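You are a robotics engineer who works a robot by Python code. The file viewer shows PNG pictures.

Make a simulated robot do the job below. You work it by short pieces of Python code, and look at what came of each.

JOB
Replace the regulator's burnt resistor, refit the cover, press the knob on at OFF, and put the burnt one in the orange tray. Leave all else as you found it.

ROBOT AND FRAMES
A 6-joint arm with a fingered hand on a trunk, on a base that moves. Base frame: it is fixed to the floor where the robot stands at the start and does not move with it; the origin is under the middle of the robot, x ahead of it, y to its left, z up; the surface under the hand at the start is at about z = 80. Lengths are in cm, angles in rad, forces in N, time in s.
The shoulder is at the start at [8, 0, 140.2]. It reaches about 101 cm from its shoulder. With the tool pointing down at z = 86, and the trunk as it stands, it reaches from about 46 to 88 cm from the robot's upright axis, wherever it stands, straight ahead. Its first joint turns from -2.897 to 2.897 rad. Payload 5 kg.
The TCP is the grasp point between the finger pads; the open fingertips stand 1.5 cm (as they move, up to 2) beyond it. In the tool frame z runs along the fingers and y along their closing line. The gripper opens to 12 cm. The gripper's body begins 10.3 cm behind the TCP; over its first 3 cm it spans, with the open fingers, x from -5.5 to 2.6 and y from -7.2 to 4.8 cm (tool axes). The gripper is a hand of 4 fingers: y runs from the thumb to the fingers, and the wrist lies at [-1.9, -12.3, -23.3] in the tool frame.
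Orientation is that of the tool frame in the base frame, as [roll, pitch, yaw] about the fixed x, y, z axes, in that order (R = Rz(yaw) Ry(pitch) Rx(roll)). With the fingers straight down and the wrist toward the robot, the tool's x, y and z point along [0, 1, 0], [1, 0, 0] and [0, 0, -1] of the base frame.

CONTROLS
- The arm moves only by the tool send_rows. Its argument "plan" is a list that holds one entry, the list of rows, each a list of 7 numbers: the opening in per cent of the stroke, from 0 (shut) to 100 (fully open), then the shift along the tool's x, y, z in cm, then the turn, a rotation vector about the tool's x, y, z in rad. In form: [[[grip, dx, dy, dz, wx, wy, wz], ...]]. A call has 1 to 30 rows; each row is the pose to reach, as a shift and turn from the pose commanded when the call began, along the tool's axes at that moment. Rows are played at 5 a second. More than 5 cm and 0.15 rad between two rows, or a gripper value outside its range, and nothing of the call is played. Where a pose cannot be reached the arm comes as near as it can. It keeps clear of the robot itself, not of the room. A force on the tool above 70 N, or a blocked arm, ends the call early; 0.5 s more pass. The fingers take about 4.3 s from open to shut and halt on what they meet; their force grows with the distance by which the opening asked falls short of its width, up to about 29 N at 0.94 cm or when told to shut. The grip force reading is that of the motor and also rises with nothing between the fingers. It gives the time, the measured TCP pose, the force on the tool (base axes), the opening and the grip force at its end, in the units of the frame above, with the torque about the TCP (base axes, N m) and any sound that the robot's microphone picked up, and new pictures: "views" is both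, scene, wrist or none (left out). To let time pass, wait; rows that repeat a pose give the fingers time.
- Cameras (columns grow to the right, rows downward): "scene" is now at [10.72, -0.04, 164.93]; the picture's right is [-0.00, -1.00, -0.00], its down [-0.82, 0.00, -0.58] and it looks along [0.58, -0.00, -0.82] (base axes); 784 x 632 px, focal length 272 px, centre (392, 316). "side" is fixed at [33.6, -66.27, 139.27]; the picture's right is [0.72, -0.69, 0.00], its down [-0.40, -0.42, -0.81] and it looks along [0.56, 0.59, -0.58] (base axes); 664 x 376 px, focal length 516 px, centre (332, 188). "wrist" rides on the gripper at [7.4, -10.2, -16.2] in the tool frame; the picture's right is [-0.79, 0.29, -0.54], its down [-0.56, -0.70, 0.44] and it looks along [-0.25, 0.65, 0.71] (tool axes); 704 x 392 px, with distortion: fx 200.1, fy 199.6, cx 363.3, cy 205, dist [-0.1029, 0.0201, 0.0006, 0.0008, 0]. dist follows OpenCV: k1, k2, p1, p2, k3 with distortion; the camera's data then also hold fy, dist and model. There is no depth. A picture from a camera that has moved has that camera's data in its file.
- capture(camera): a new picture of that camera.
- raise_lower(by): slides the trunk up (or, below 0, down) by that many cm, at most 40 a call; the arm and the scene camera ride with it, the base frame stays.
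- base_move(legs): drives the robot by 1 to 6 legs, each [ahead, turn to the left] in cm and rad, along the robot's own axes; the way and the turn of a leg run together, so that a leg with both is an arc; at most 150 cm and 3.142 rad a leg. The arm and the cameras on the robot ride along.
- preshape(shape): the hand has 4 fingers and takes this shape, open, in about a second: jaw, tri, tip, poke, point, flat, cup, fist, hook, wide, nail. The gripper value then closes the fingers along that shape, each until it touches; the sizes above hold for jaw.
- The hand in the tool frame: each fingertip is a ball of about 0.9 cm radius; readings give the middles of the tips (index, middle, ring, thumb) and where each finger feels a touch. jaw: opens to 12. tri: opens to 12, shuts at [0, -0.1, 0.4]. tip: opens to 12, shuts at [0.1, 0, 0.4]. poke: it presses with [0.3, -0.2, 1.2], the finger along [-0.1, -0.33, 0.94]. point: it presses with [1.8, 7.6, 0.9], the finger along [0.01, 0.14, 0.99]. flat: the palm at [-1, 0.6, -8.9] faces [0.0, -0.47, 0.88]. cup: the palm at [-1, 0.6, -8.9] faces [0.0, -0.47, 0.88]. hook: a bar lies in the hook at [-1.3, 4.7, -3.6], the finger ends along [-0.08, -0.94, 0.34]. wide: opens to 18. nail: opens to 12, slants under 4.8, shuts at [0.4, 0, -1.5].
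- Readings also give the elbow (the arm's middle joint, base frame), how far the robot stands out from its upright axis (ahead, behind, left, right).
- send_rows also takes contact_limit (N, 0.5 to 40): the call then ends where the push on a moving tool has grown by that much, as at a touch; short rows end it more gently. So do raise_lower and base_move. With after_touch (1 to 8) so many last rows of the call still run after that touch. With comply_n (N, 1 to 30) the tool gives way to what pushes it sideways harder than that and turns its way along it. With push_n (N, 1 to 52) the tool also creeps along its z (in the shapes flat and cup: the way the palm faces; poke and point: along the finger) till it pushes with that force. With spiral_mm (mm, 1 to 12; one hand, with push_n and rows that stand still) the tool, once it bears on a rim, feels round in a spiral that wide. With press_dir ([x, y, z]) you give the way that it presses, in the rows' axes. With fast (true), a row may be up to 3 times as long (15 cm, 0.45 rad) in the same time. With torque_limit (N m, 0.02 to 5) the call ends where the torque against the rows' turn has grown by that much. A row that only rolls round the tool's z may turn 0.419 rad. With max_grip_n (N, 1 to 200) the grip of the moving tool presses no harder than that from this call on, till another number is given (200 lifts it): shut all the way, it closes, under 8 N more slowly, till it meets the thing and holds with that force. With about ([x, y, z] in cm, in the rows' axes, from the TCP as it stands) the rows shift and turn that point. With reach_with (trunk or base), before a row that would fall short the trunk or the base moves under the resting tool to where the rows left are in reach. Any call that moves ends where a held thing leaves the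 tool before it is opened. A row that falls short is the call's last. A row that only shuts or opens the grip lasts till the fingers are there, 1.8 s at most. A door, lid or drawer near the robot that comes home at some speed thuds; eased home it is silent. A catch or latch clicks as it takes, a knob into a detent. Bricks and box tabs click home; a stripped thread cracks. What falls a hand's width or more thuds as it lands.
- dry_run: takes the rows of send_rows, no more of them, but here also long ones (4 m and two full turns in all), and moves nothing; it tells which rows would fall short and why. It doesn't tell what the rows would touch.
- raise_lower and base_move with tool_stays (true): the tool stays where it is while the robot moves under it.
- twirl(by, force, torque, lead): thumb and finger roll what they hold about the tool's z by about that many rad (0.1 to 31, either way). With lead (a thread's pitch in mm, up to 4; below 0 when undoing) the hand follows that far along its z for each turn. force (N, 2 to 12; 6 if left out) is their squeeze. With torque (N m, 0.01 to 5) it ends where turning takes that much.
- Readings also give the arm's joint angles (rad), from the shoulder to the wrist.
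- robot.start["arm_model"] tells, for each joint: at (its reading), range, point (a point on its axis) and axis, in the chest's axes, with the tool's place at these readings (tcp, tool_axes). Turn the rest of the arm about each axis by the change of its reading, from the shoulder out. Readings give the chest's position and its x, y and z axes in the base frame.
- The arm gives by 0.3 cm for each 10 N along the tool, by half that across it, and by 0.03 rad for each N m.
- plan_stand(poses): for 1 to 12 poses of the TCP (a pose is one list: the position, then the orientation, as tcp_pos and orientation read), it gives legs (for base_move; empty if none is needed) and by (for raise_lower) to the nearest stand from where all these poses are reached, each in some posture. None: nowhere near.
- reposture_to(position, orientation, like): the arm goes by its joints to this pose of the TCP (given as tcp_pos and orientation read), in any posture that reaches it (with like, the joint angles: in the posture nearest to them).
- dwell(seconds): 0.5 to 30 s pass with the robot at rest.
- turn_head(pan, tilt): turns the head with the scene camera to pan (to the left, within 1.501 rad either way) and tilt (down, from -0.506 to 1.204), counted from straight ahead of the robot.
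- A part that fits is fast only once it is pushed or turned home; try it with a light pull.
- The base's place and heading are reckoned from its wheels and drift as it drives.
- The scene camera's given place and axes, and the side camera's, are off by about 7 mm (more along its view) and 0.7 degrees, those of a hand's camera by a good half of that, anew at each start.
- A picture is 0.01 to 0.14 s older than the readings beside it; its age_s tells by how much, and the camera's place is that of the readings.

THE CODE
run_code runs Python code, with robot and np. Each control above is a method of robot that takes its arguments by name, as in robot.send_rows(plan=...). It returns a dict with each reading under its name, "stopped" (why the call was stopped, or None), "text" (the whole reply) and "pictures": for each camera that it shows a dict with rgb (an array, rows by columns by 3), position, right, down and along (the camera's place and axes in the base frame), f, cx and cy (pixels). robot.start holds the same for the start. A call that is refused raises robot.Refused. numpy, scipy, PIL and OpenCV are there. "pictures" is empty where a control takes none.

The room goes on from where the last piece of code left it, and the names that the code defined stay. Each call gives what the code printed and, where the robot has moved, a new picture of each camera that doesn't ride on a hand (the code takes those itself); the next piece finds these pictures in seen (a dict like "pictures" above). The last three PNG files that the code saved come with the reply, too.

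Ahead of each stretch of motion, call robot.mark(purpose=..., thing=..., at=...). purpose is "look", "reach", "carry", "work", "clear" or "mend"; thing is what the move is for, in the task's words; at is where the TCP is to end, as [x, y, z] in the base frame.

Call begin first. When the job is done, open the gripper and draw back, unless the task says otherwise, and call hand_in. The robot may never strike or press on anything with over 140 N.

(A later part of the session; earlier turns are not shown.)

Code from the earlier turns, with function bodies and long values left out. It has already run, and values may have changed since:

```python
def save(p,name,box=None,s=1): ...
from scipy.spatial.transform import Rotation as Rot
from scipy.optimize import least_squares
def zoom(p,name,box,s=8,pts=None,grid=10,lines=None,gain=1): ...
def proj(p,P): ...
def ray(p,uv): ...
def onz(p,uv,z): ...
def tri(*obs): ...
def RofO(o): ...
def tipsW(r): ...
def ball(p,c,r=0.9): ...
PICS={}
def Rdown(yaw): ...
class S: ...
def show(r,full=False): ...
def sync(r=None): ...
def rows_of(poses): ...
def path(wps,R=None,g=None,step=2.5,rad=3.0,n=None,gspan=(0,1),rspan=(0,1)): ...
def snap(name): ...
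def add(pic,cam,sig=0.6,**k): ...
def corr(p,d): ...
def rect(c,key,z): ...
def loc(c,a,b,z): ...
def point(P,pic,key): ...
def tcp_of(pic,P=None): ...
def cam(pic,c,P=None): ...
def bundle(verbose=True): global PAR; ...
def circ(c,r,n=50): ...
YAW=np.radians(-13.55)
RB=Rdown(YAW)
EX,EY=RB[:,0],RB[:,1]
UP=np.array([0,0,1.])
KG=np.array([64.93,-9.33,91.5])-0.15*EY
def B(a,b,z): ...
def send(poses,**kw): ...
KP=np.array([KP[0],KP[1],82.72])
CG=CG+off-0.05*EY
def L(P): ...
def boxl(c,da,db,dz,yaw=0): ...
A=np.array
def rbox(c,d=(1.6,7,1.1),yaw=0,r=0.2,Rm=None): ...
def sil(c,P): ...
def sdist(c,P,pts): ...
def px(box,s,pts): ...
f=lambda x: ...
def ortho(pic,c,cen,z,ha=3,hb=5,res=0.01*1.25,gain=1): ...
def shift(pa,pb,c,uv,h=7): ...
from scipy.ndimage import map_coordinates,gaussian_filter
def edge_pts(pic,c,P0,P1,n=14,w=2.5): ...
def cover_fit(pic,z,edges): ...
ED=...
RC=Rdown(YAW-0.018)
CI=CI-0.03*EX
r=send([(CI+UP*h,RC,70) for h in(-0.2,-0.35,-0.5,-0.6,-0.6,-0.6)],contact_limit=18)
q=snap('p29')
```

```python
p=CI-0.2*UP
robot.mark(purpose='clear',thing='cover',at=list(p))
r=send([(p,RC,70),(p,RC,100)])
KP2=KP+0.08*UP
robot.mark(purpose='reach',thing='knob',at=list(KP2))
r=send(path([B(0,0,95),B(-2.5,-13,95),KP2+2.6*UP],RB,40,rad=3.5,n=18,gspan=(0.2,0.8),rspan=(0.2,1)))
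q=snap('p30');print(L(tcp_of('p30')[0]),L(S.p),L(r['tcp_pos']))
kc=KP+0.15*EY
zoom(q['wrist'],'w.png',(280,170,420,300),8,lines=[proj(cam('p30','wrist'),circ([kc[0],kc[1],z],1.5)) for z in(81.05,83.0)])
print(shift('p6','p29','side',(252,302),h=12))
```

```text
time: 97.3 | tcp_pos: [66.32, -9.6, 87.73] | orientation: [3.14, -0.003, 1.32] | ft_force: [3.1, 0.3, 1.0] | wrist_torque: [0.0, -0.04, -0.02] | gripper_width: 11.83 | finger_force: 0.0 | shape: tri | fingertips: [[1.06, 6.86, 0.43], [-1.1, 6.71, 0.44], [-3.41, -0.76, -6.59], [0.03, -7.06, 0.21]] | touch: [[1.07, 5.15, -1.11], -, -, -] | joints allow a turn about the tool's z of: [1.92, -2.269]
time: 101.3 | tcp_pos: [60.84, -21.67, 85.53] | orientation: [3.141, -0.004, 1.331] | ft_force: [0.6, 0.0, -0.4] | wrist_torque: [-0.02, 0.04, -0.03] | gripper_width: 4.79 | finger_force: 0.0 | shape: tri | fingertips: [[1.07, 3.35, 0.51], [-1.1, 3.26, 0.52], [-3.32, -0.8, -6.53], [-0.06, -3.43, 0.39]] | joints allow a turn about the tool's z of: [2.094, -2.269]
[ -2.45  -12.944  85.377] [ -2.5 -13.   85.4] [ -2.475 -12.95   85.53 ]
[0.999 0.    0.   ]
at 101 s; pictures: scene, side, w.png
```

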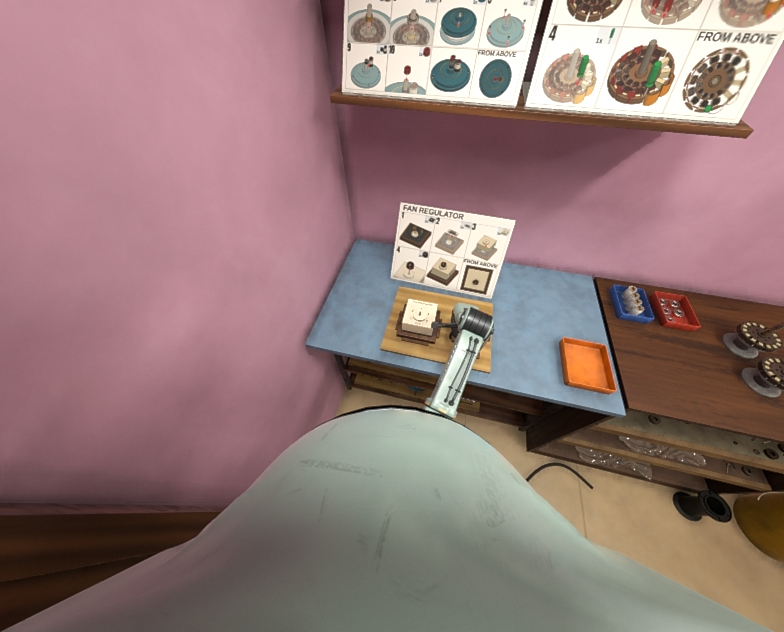

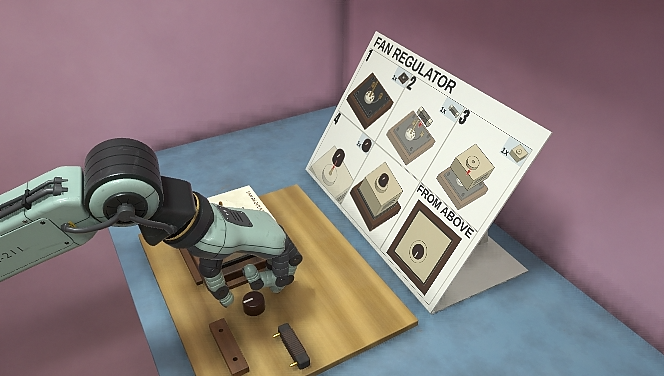

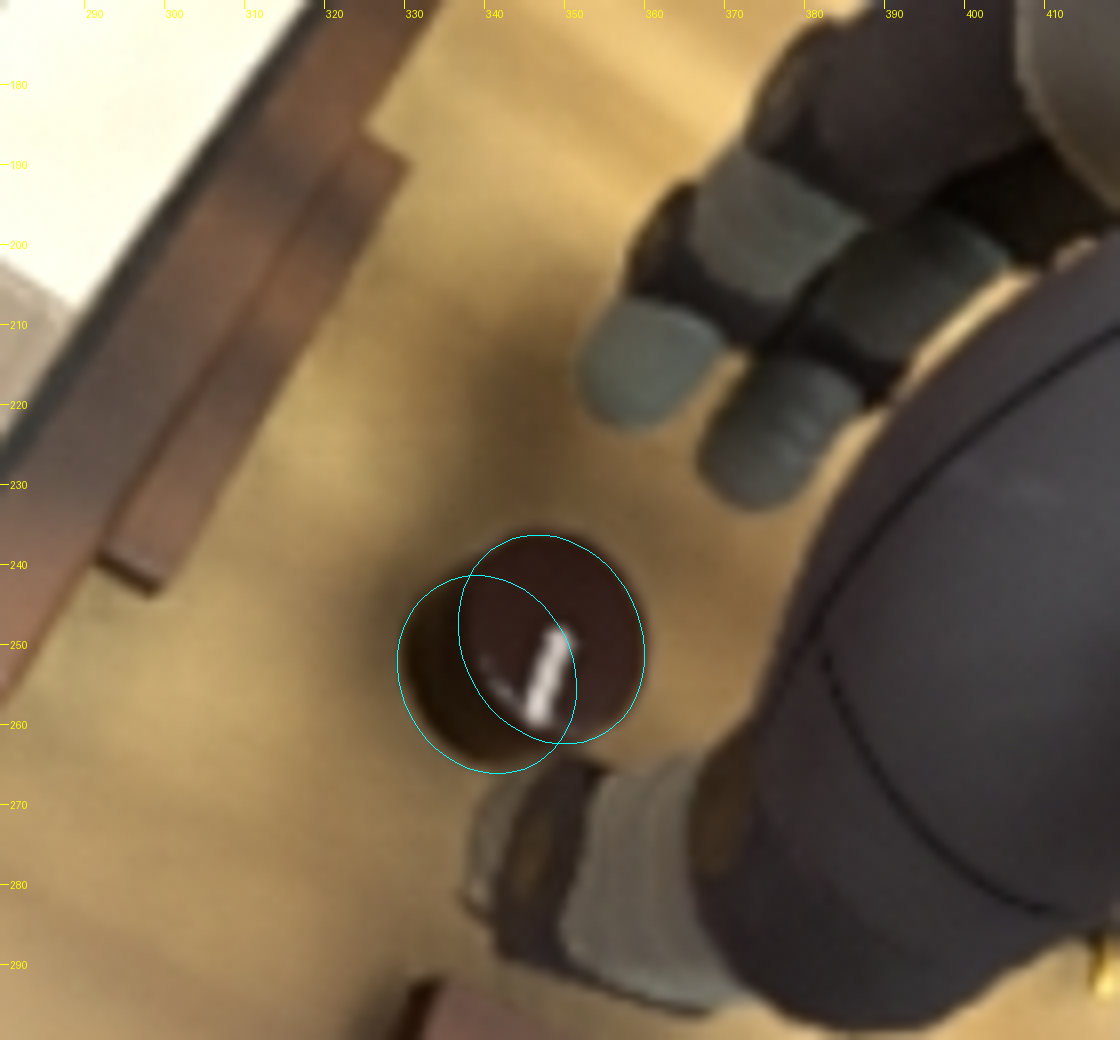

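```python
S.p=S.p+np.array([0.04,0.04,0.04])
KP2=KP+0.07*UP+0.08*EY
r=send(path([KP2],RB,36,n=4),contact_limit=5)
p=S.p.copy()
r=send([(p,RB,26),(p,RB,0),(p,RB,0)],max_grip_n=22)
q=snap('p31')
if 2<r['gripper_width']<3.2:
    robot.mark(purpose='carry',thing='knob',at=list(KG))
    up=p.copy();up[2]=95.5
    r=send(path([up,KG+4*UP],RB,0,rad=4.5,step=2.5))
q=snap('p32');print(L(tcp_of('p32')[0]),L(S.p),L(r['tcp_pos']),r['joint angles'],PICS['p3']['r']['joint angles'])
zoom(q['wrist'],'w.png',(280,170,420,300),8);zoom(q['side'],'a.png',(165,150,295,300),7)
for n,c,uv in[('ptr in','wrist',(362,242)),('knob edge','wrist',(360,230)),('knob left','wrist',(343,240)),('hole','wrist',(333,257)),('2','wrist',(318,237)),('1','wrist',(308,258)),('ptr','side',(213,176)),('knob bottom','side',(220,189)),('shaft','side',(220,205)),('vent','side',(244,243)),('dNR','side',(212,266)),('cFL','side',(248,187))]: print(n,c,shift('p3','p32',c,uv,h=5))
```

```text
time: 102.7 | tcp_pos: [60.79, -21.77, 82.68] | orientation: [3.141, -0.006, 1.331] | ft_force: [-0.1, -0.4, 0.6] | wrist_torque: [-0.01, 0.07, 0.03] | gripper_width: 4.33 | finger_force: 0.0 | shape: tri | fingertips: [[1.12, 3.03, 0.55], [-1.17, 3.1, 0.44], [-3.32, -0.8, -6.53], [0.01, -3.09, 0.45]] | touch: [-, -, -, [0.49, -3.51, 1.5]] | joints allow a turn about the tool's z of: [2.618, -2.094]
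time: 104.4 | tcp_pos: [60.79, -21.75, 82.72] | orientation: [3.139, -0.006, 1.331] | ft_force: [0.3, 0.8, 0.5] | mean force: [0.18, 0.02, 0.26] | wrist_torque: [0.01, 0.02, 0.01] | gripper_width: 2.57 | finger_force: 22.1 | shape: tri | fingertips: [[1.09, 2.1, 0.54], [-1.17, 2.04, 0.46], [-3.33, -0.58, -7.69], [0.09, -2.12, 0.31]] | touch: [[0.87, 1.56, 0.39], [-0.89, 1.52, 0.38], -, [-0.11, -1.48, 0.37]] | joints allow a turn about the tool's z of: [2.618, -2.094]
time: 107.5 | tcp_pos: [64.66, -9.37, 95.5] | orientation: [3.14, -0.003, 1.337] | ft_force: [-0.7, 0.5, 0.0] | wrist_torque: [-0.02, -0.02, -0.01] | gripper_width: 2.51 | finger_force: 22.2 | shape: tri | fingertips: [[1.1, 2.09, 0.41], [-1.17, 2.04, 0.46], [-3.33, -0.58, -7.69], [0.09, -2.12, 0.31]] | touch: [[0.82, 1.48, 0.38], [-0.82, 1.56, 0.21], -, [-0.16, -1.35, 0.42]] | joints allow a turn about the tool's z of: [1.396, -1.571]
[-1.587 -0.013 95.514] [-1.54   0.005 95.5  ] [-1.643 -0.098 95.5  ] [0.185, 0.284, 0.0, 1.906, -0.028, -1.543, 0.04] [0.185, 0.286, 0.0, 1.906, -0.03, -1.546, 0.042]
ptr in wrist [ 0.998 -0.1    0.7  ]
knob edge wrist [0.998 0.    0.7  ]
knob left wrist [0.998 0.    0.5  ]
hole wrist [0.997 0.1   0.   ]
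2 wrist [0.998 0.    0.   ]
1 wrist [0.997 0.    0.1  ]
ptr side [0.982 0.4   1.3  ]
knob bottom side [0.992 0.4   0.7  ]
shaft side [ 0.965 -0.1   -0.2  ]
vent side [ 0.969 -0.3    0.3  ]
dNR side [ 0.996 -0.3    0.   ]
cFL side [ 0.994 -0.4    0.   ]
at 107 s; pictures: scene, side, w.png, a.png
```

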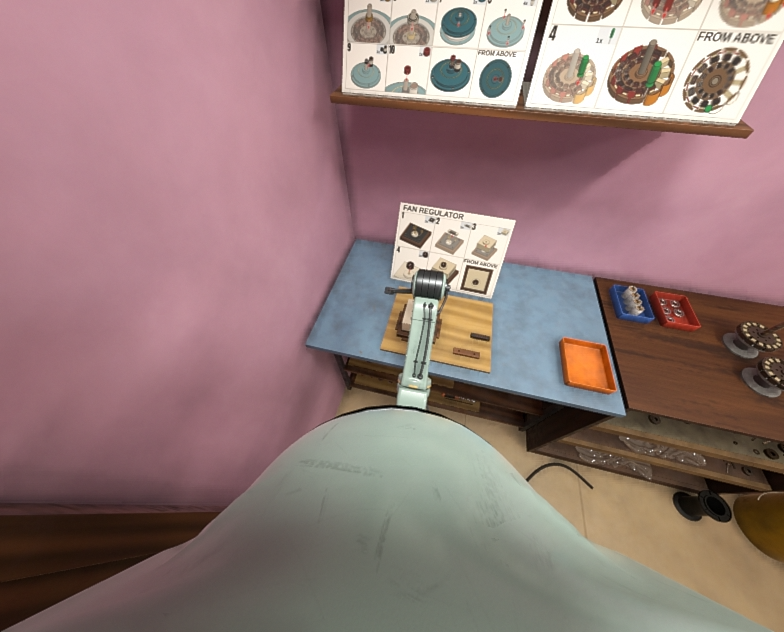

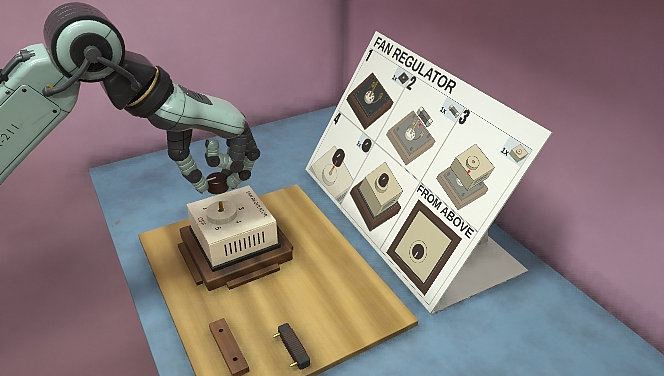

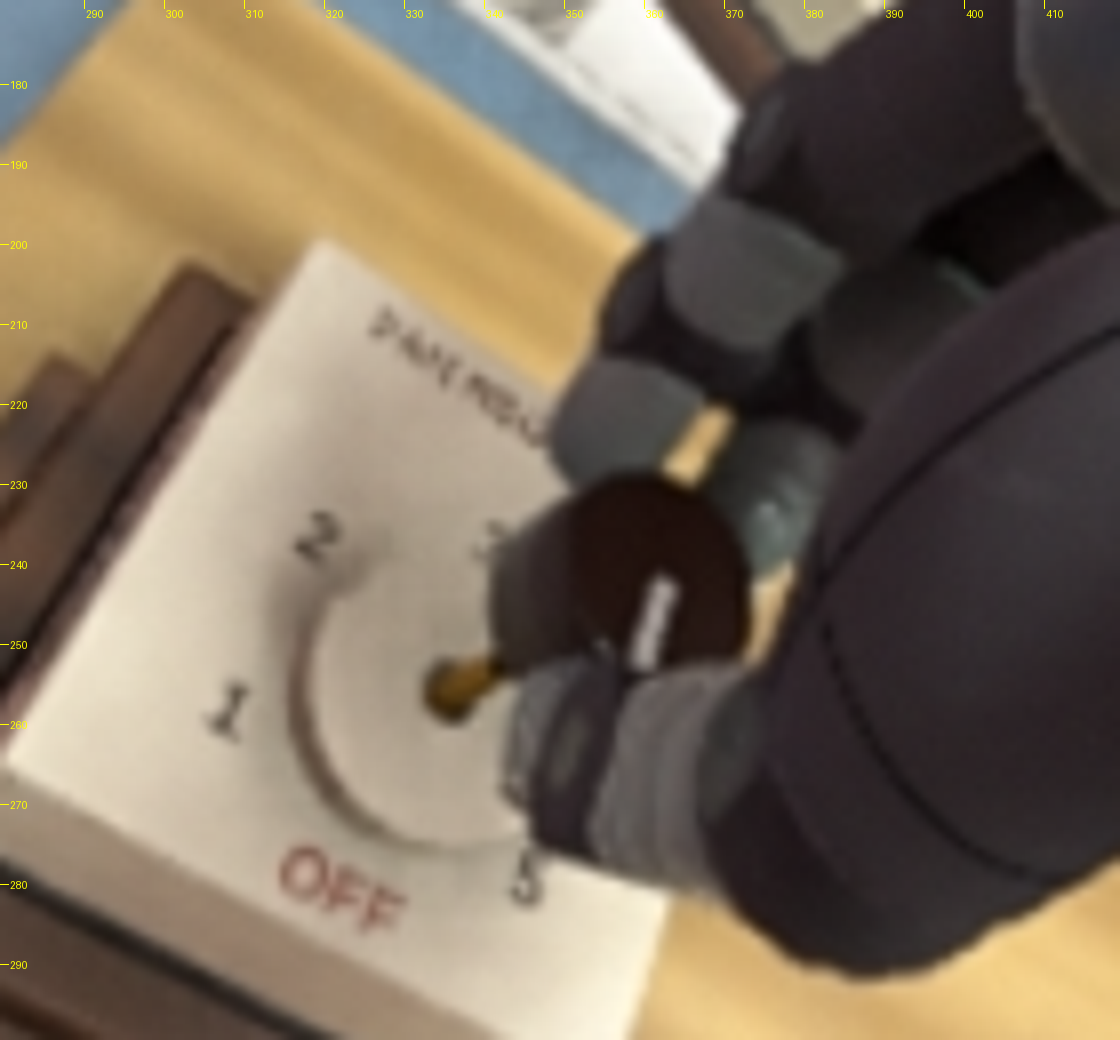

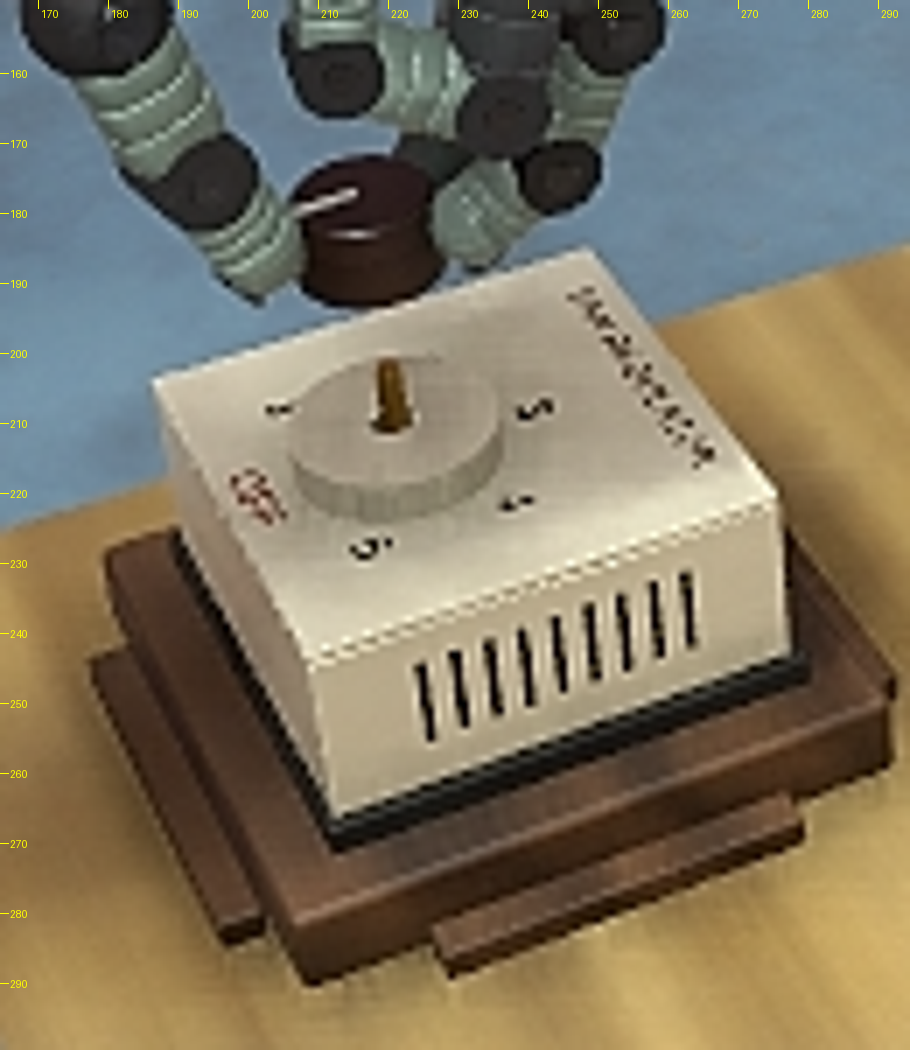

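```python
def ptr(pic,c,cen,z,amin=-1.05):
    im=ortho(pic,c,cen,z,ha=2,hb=2,res=0.0125);g=im.astype(float).mean(2);a=np.arange(-2,2,.0125);b=np.arange(2,-2,-.0125);pts=[]
    for j in np.where((a>amin)&(a<-.25))[0]:
        m=np.abs(b)<.5;v=g[m,j];v=np.clip(v-(v.min()+v.max())/2,0,None);pts.append((a[j],(v*b[m]).sum()/v.sum()))
    return np.degrees(np.arctan(np.polyfit(*A(pts).T,1)[0])),im
ims=[]
for pic in('p0','p1'):
    an,im=ptr(pic,'wrist',B(-1.38,-.06,0),91.8);print(pic,an);ims.append(im)
for pic in('p2','p3','p32'):
    p=tcp_of(pic)[0];an,im=ptr(pic,'wrist',p+.15*EY,p[2]+.3);print(pic,an);ims.append(im)
save(np.hstack(ims),'w.png')
```

```text
p0 0.480949889565216
p1 -1.7297020650392234
p2 0.5867275314946031
p3 1.3725501022819753
p32 2.99295190873111
at 107 s; pictures: w.png
```

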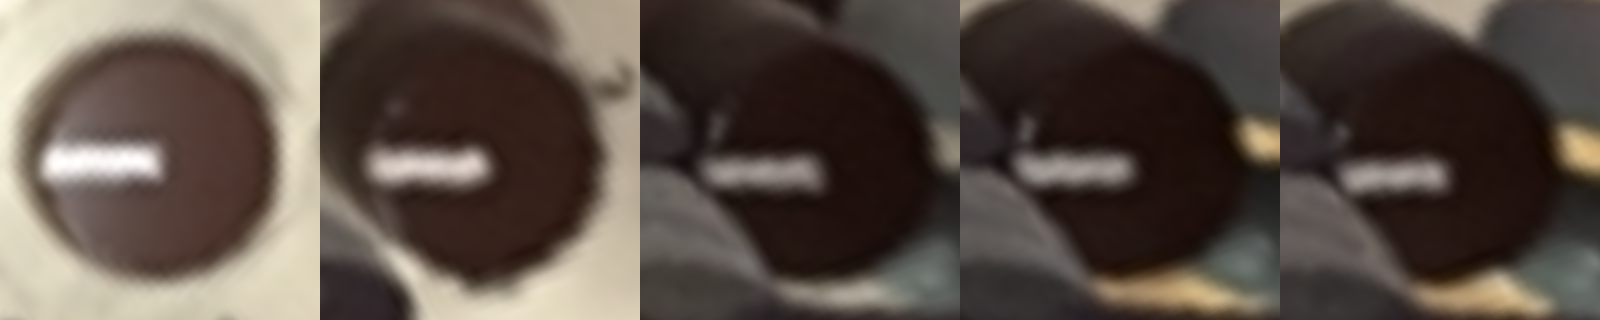

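```python
RK=Rdown(YAW-0.04);KI=KG+0.09*EX+0.06*EY+0.15*UP
robot.mark(purpose='work',thing='knob',at=list(KI))
r=send([(KI+UP*h,RK,0) for h in(3.2,2.5,1.95,1.6,1.35,1.1,0.85,0.6,0.4,0.2,0)],contact_limit=6)
q=snap('p33');print(L(tcp_of('p33')[0]),L(S.p),L(r['tcp_pos']))
zoom(q['wrist'],'w.png',(280,170,420,300),8);zoom(q['side'],'a.png',(165,150,295,270),8)
```

```text
time: 110.1 | tcp_pos: [64.76, -9.21, 91.75] | orientation: [3.139, -0.001, 1.299] | ft_force: [-0.4, 0.3, 2.1] | wrist_torque: [0.0, -0.01, 0.03] | gripper_width: 2.51 | finger_force: 22.0 | shape: tri | fingertips: [[1.1, 2.09, 0.41], [-1.17, 2.04, 0.46], [-3.33, -0.58, -7.69], [0.09, -2.12, 0.31]] | touch: [[0.81, 1.45, 0.44], [-0.92, 1.5, 0.29], -, [-0.1, -1.45, 0.44]] | joints allow a turn about the tool's z of: [1.396, -1.92]
[-1.555  0.065 91.699] [-1.48   0.095 91.65 ] [-1.583  0.081 91.75 ]
at 110 s; pictures: scene, side, w.png, a.png
```

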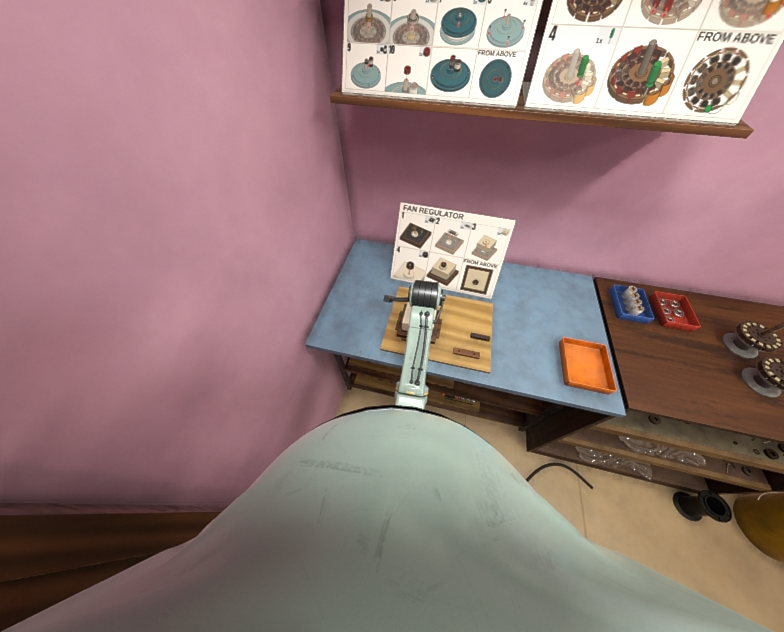

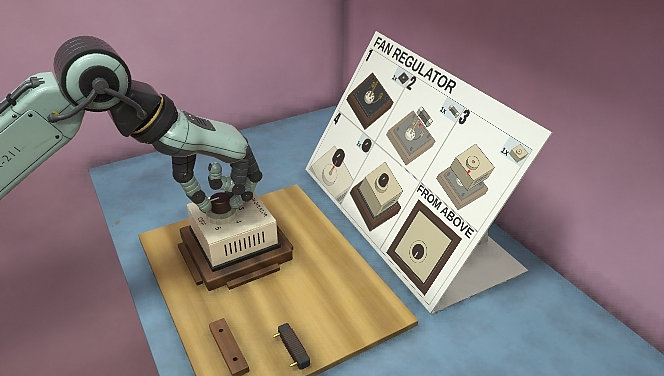

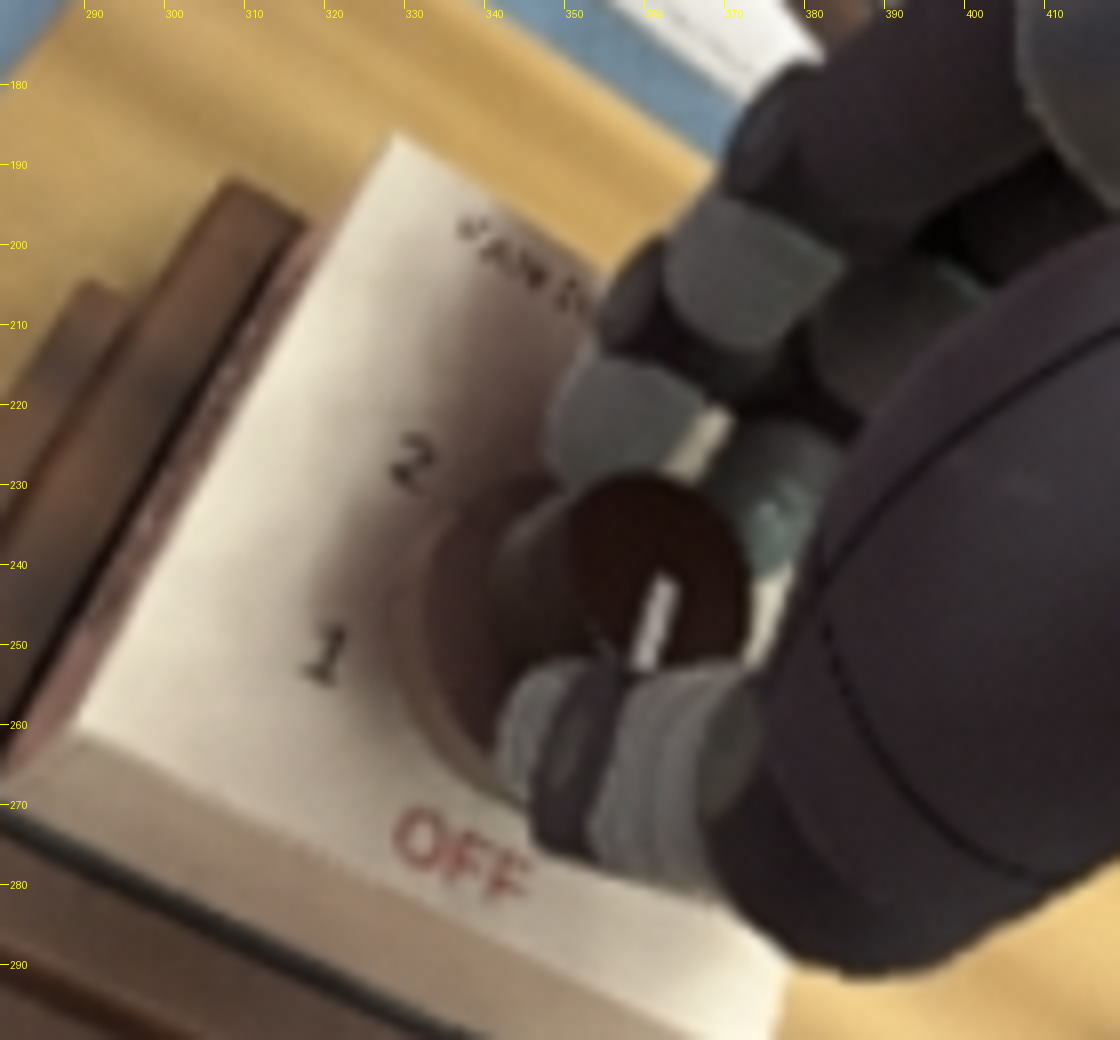

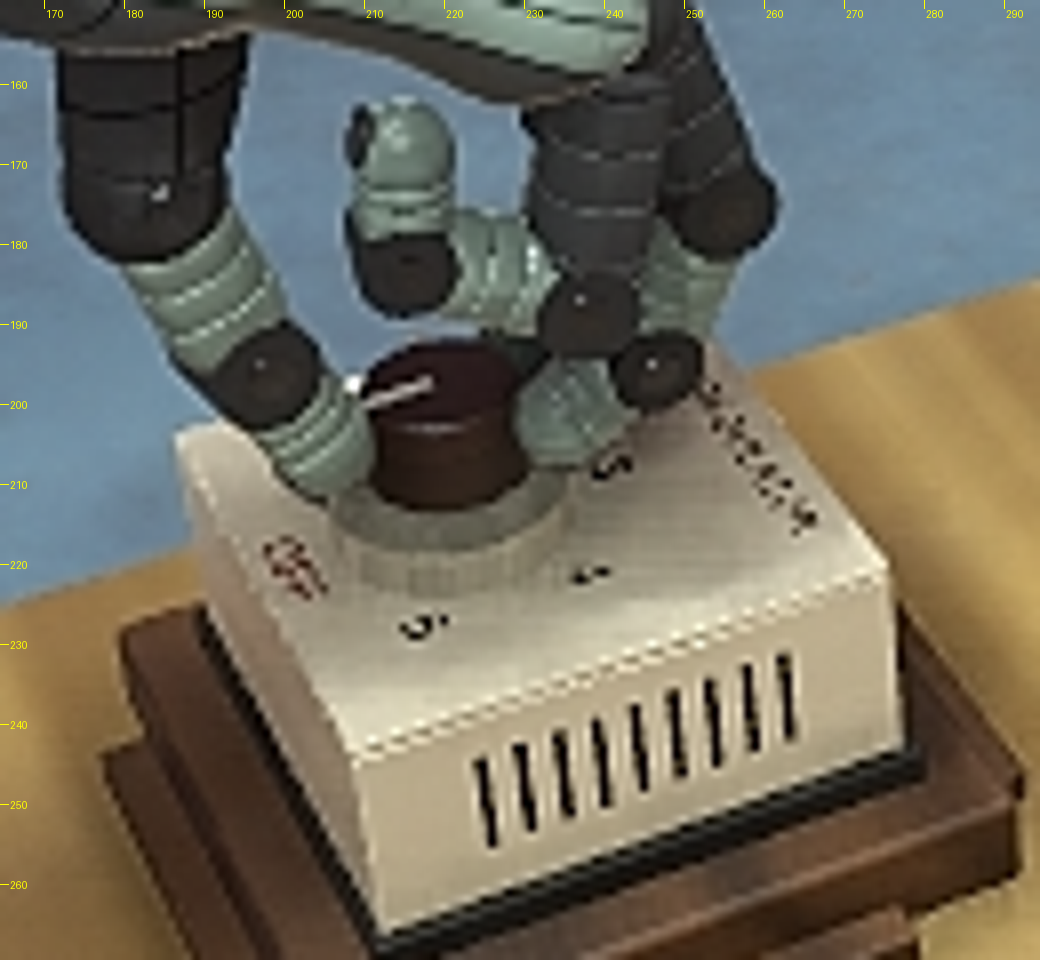

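```python
robot.mark(purpose='work',thing='knob',at=list(KI-0.1*UP))
r=send([(KI+UP*h,RK,0) for h in(-0.2,-0.4,-0.55,-0.65,-0.65,-0.65)],contact_limit=25,max_grip_n=28)
q=snap('p34');print(L(tcp_of('p34')[0]),L(S.p),L(r['tcp_pos']))
for n,c,uv in[('ptr','side',(217,198)),('bottom','side',(219,213))]: print(n,shift('p2','p34',c,uv,h=4))
zoom(q['side'],'a.png',(165,150,295,270),8)
```

```text
time: 111.5 | tcp_pos: [64.74, -9.22, 91.59] | orientation: [3.134, -0.004, 1.298] | ft_force: [-0.9, -0.2, 9.9] | mean force: [-1.53, 0.09, 9.7] | wrist_torque: [0.01, 0.04, -0.03] | gripper_width: 2.43 | finger_force: 27.6 | shape: tri | fingertips: [[1.1, 2.09, 0.41], [-1.17, 2.07, 0.36], [-3.27, -0.44, -7.69], [0.09, -2.12, 0.31]] | touch: [[0.75, 1.46, 0.37], [-0.8, 1.5, 0.28], -, [0.02, -1.39, 0.3]] | joints allow a turn about the tool's z of: [1.571, -1.92] | heard: snap
[-1.497  0.086 91.538] [-1.48   0.095 91.   ] [-1.6    0.067 91.59 ]
ptr [0.996 0.4   0.   ]
bottom [0.999 0.4   0.1  ]
at 112 s; pictures: scene, side, a.png
```

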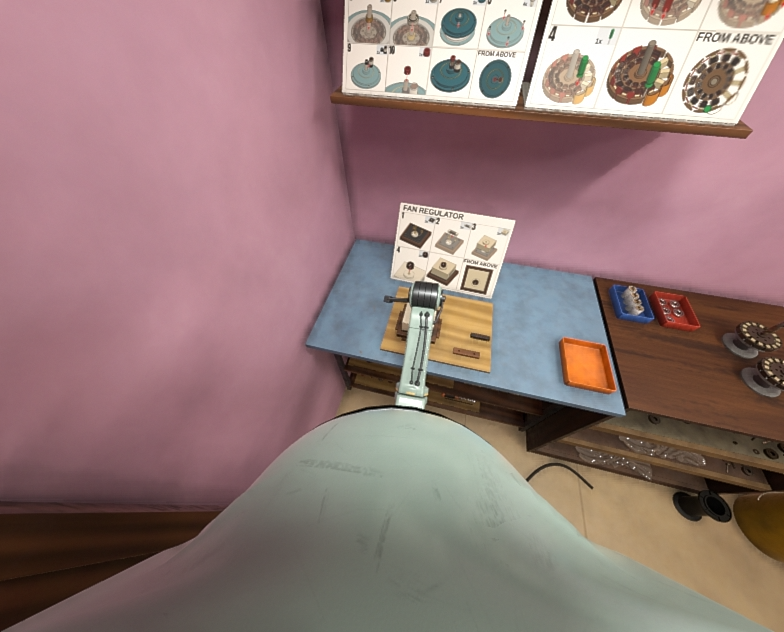

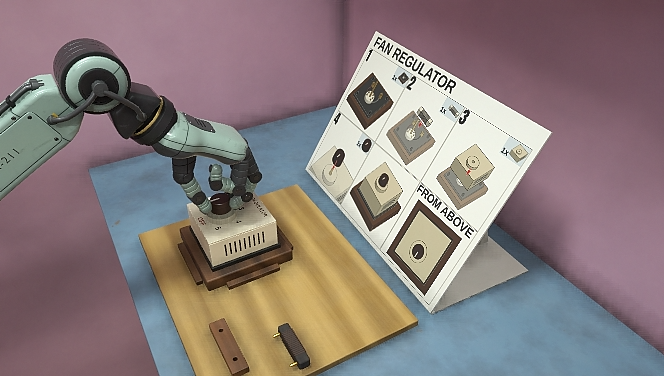

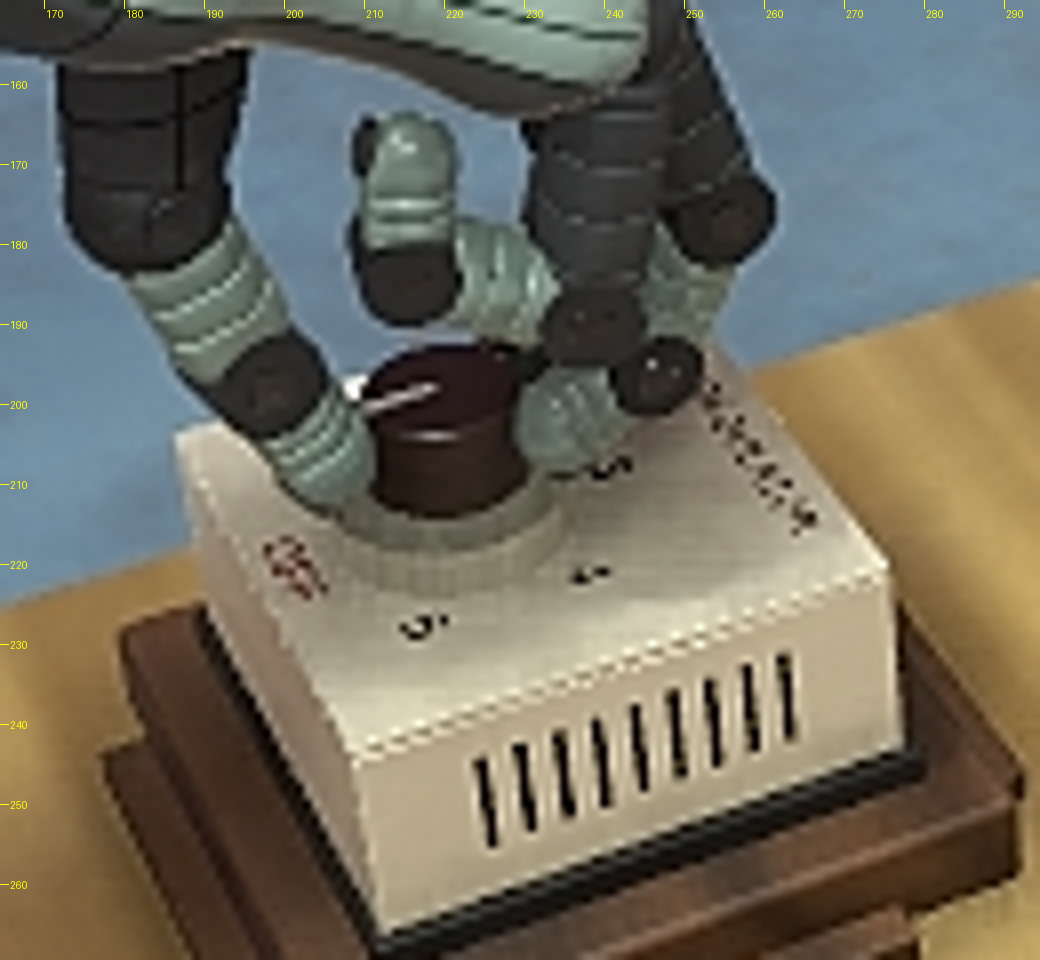

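```python
p=KI.copy();p[2]=91.73
robot.mark(purpose='work',thing='knob',at=list(p))
r=send([(p-0.25*UP,RK,0),(p,RK,0),(p,RK,0),(p,RK,0)])
q=snap('p35');print(L(tcp_of('p35')[0]),L(S.p),L(r['tcp_pos']))
for n,c,uv in[('ptr','side',(217,198)),('bottom','side',(219,213))]: print(n,shift('p2','p35',c,uv,h=4))
pts=px((195,270),9,[(750,510),(785,492),(828,478),(848,505),(1020,780),(1033,815),(1030,860),(990,885),(952,896),(925,868),(752,560)])
s=least_squares(lambda x:sdist(cam('p17','side'),rbox(B(x[0],x[1],81.83),(1.2,7,1.6),x[2]),pts),[-1,-22,0]);print(s.x,s.fun);xr=s.x
Mr=rbox(B(xr[0],xr[1],81.83),(1.2,7,1.6),xr[2])
zoom(q['side'],'a.png',(260,305,330,376),12,lines=[sil(cam('p35','side'),Mr)])
zoom(PICS['p25']['wrist'],'w.png',(270,310,360,380),10,lines=[sil(cam('p25','wrist'),Mr)])
sc=cam('p0','scene')
print(tri((sc,A((562.5,336.5))),(cam('p1','wrist'),A((495.5,333.5)))))
TR=A([onz(sc,uv,83) for uv in [(562.5,336.5),(605,344),(616,390),(567,381)]]);print(TR,TR.mean(0))
print([onz(sc,uv,80.3) for uv in [(563,342.5),(598.5,348.5)]])
```

```text
time: 112.4 | tcp_pos: [64.69, -9.13, 91.61] | orientation: [-3.14, 0.0, 1.299] | ft_force: [0.1, -0.2, -0.8] | mean force: [0.52, -0.3, -0.42] | wrist_torque: [0.0, 0.07, -0.03] | gripper_width: 2.36 | finger_force: 28.4 | shape: tri | fingertips: [[1.1, 2.09, 0.41], [-1.17, 2.07, 0.36], [-3.27, -0.44, -7.69], [0.09, -2.12, 0.31]] | touch: [[0.78, 1.53, 0.43], [-0.94, 1.54, 0.33], -, [0.05, -1.44, 0.37]] | joints allow a turn about the tool's z of: [1.396, -1.92]
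[-1.605 -0.068 91.634] [-1.48   0.095 91.73 ] [-1.67   0.143 91.61 ]
ptr [0.996 0.4   0.   ]
bottom [0.997 0.3   0.   ]
[ -0.548 -22.22   -0.01 ] [ 0.343 -0.757  0.336  0.647  0.822  0.551  0.068 -0.619  0.242  1.235
  0.577]
(array([ 59.456, -59.257,  83.938]), [array([-0.1,  0.3]), array([ 0.2, -0.3])])
[[ 60.127 -60.014  83.   ]
 [ 57.115 -73.594  83.   ]
 [ 40.804 -69.615  83.   ]
 [ 43.732 -55.49   83.   ]] [ 50.445 -64.678  83.   ]
[array([ 59.25 , -61.259,  80.3  ]), array([ 56.824, -72.898,  80.3  ])]
at 112 s; pictures: scene, side, a.png, w.png
```

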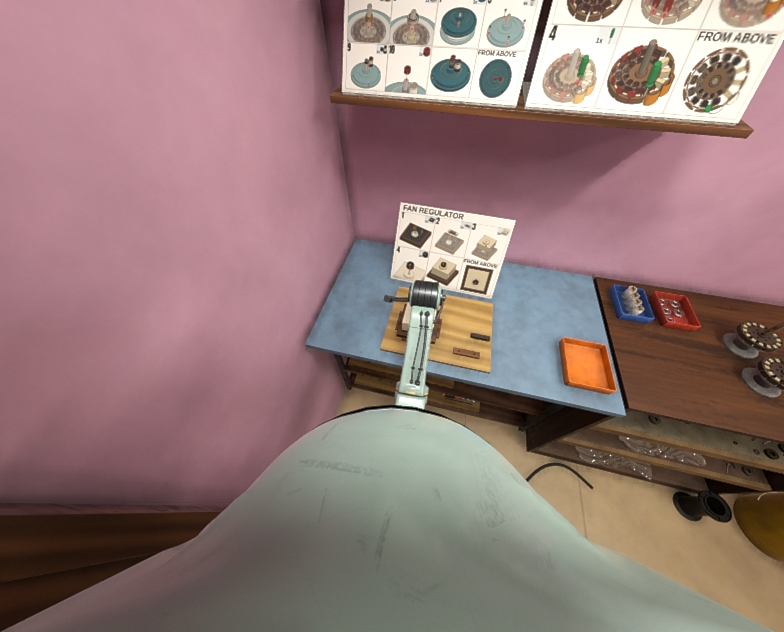

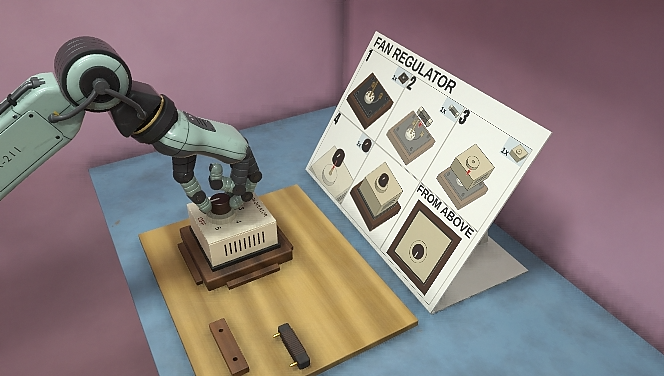

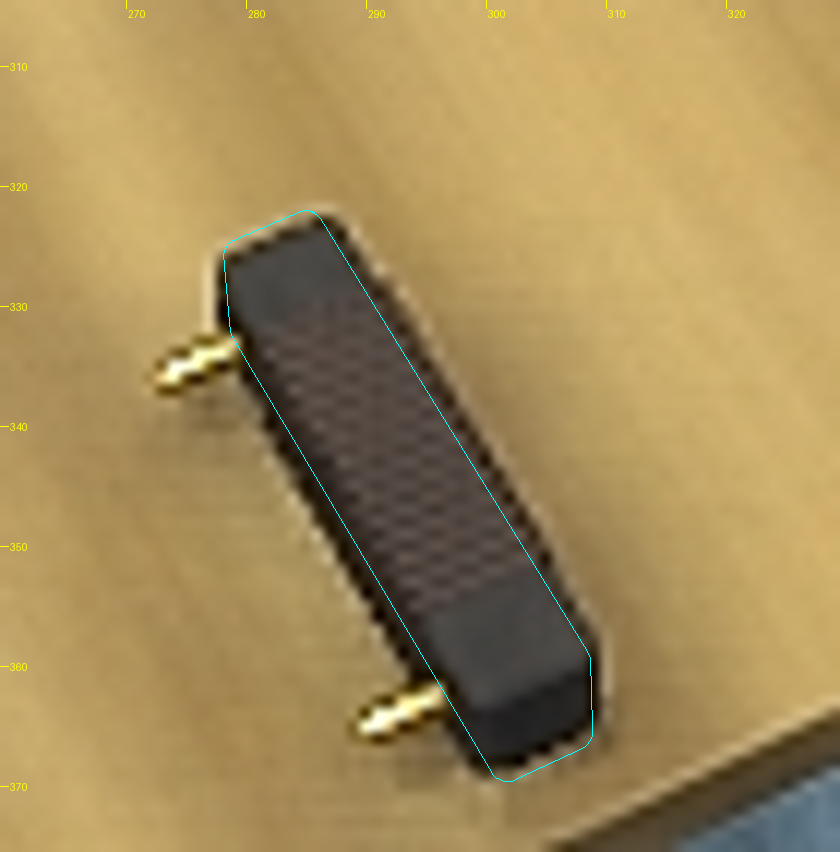

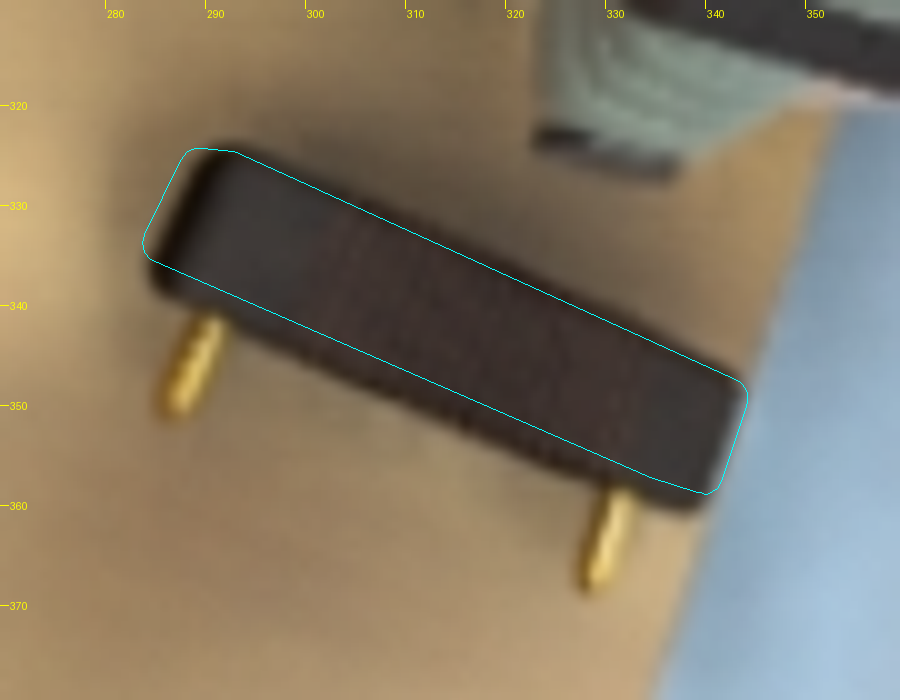

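```python
p=S.p+0.15*UP
r=send([(p,RK,0),(p,RK,0),(p,RK,0)])
q=snap('p36');sh=shift('p2','p36','side',(219,213),h=4);print(sh)
BG=B(-0.62,-22.25,82.72)
if r['mean force'][2]<-1.8 and 'pop' not in r['text'] and abs(sh[2])<0.35:
    p=p-0.17*UP
    robot.mark(purpose='clear',thing='knob',at=list(p))
    r=send([(p,RK,0),(p,RK,36)])
    S.p=S.p+np.array([-0.08,0,-0.02])
    robot.mark(purpose='reach',thing='burnt resistor',at=list(BG))
    up=S.p.copy();up[2]=96.5
    r=send(path([up,B(-0.62,-22.25,94),BG+2.4*UP],RB,28,rad=6,step=2.5,gspan=(0.3,0.8),rspan=(0.1,0.9)))
    q=snap('p37');print(L(tcp_of('p37')[0]),L(S.p),L(r['tcp_pos']))
    Mr=rbox(B(-0.62,-22.25,81.93),(1.4,7,1.6),-0.01)
    zoom(q['wrist'],'w.png',(280,170,420,300),8,lines=[sil(cam('p37','wrist'),Mr)])
    save(q['wrist'],'b.png',s=2)
    for y in(YAW,-0.5,-0.8): print(y,robot.dry_run(plan=[rows_of([([50.3,-64.5,89],Rdown(y),30),([50.3,-64.5,81.5],Rdown(y),30)])])['text'].split('\n')[0])
```

```text
time: 113.5 | tcp_pos: [64.69, -9.12, 91.66] | orientation: [-3.14, 0.0, 1.299] | ft_force: [-0.9, -2.3, -4.9] | mean force: [-0.64, -1.37, -3.72] | wrist_torque: [0.0, 0.05, 0.02] | gripper_width: 2.29 | finger_force: 27.6 | shape: tri | fingertips: [[1.1, 2.09, 0.41], [-1.17, 2.07, 0.36], [-3.27, -0.44, -7.69], [0.09, -2.12, 0.31]] | touch: [[0.82, 1.51, 0.41], [-0.9, 1.56, 0.45], -, [-0.08, -1.32, 0.42]] | joints allow a turn about the tool's z of: [1.396, -1.92]
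[0.996 0.3   0.   ]
time: 115.1 | tcp_pos: [64.81, -9.16, 91.76] | orientation: [-3.142, 0.0, 1.301] | ft_force: [-0.2, -0.6, 0.3] | wrist_torque: [0.0, 0.01, -0.02] | gripper_width: 4.33 | finger_force: 0.1 | shape: tri | fingertips: [[1.11, 3.0, 0.45], [-1.21, 3.13, 0.46], [-3.31, -0.8, -6.71], [0.04, -3.21, 0.29]] | joints allow a turn about the tool's z of: [1.396, -1.92]
time: 119.1 | tcp_pos: [60.53, -31.09, 85.07] | orientation: [-3.142, -0.006, 1.339] | ft_force: [-0.2, -0.4, -0.5] | wrist_torque: [-0.02, 0.02, 0.0] | gripper_width: 3.43 | finger_force: 0.1 | shape: tri | fingertips: [[1.1, 2.57, 0.49], [-1.23, 2.69, 0.45], [-3.29, -0.79, -6.55], [0.02, -2.75, 0.36]] | joints allow a turn about the tool's z of: [2.443, -1.571]
[ -0.461 -22.219  85.11 ] [ -0.62 -22.25  85.12] [ -0.569 -22.181  85.07 ]
-0.23649211364523168 would fall short: row 1, 2 (row 1: the arm is stretched; short by 0.7 cm and 0.0 rad; the last pose is in reach with the trunk moved by -10.0 cm; with reach_with the robot looks for a place from which the rows are in reach)
-0.5 would fall short: row 2 (row 2: the arm is stretched; short by 2.6 cm and 0.0 rad; the last pose is in reach with the trunk moved by -5.0 cm; with reach_with the robot looks for a place from which the rows are in reach)
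-0.8 every row is in reach
at 119 s; pictures: scene, side, w.png, b.png
```

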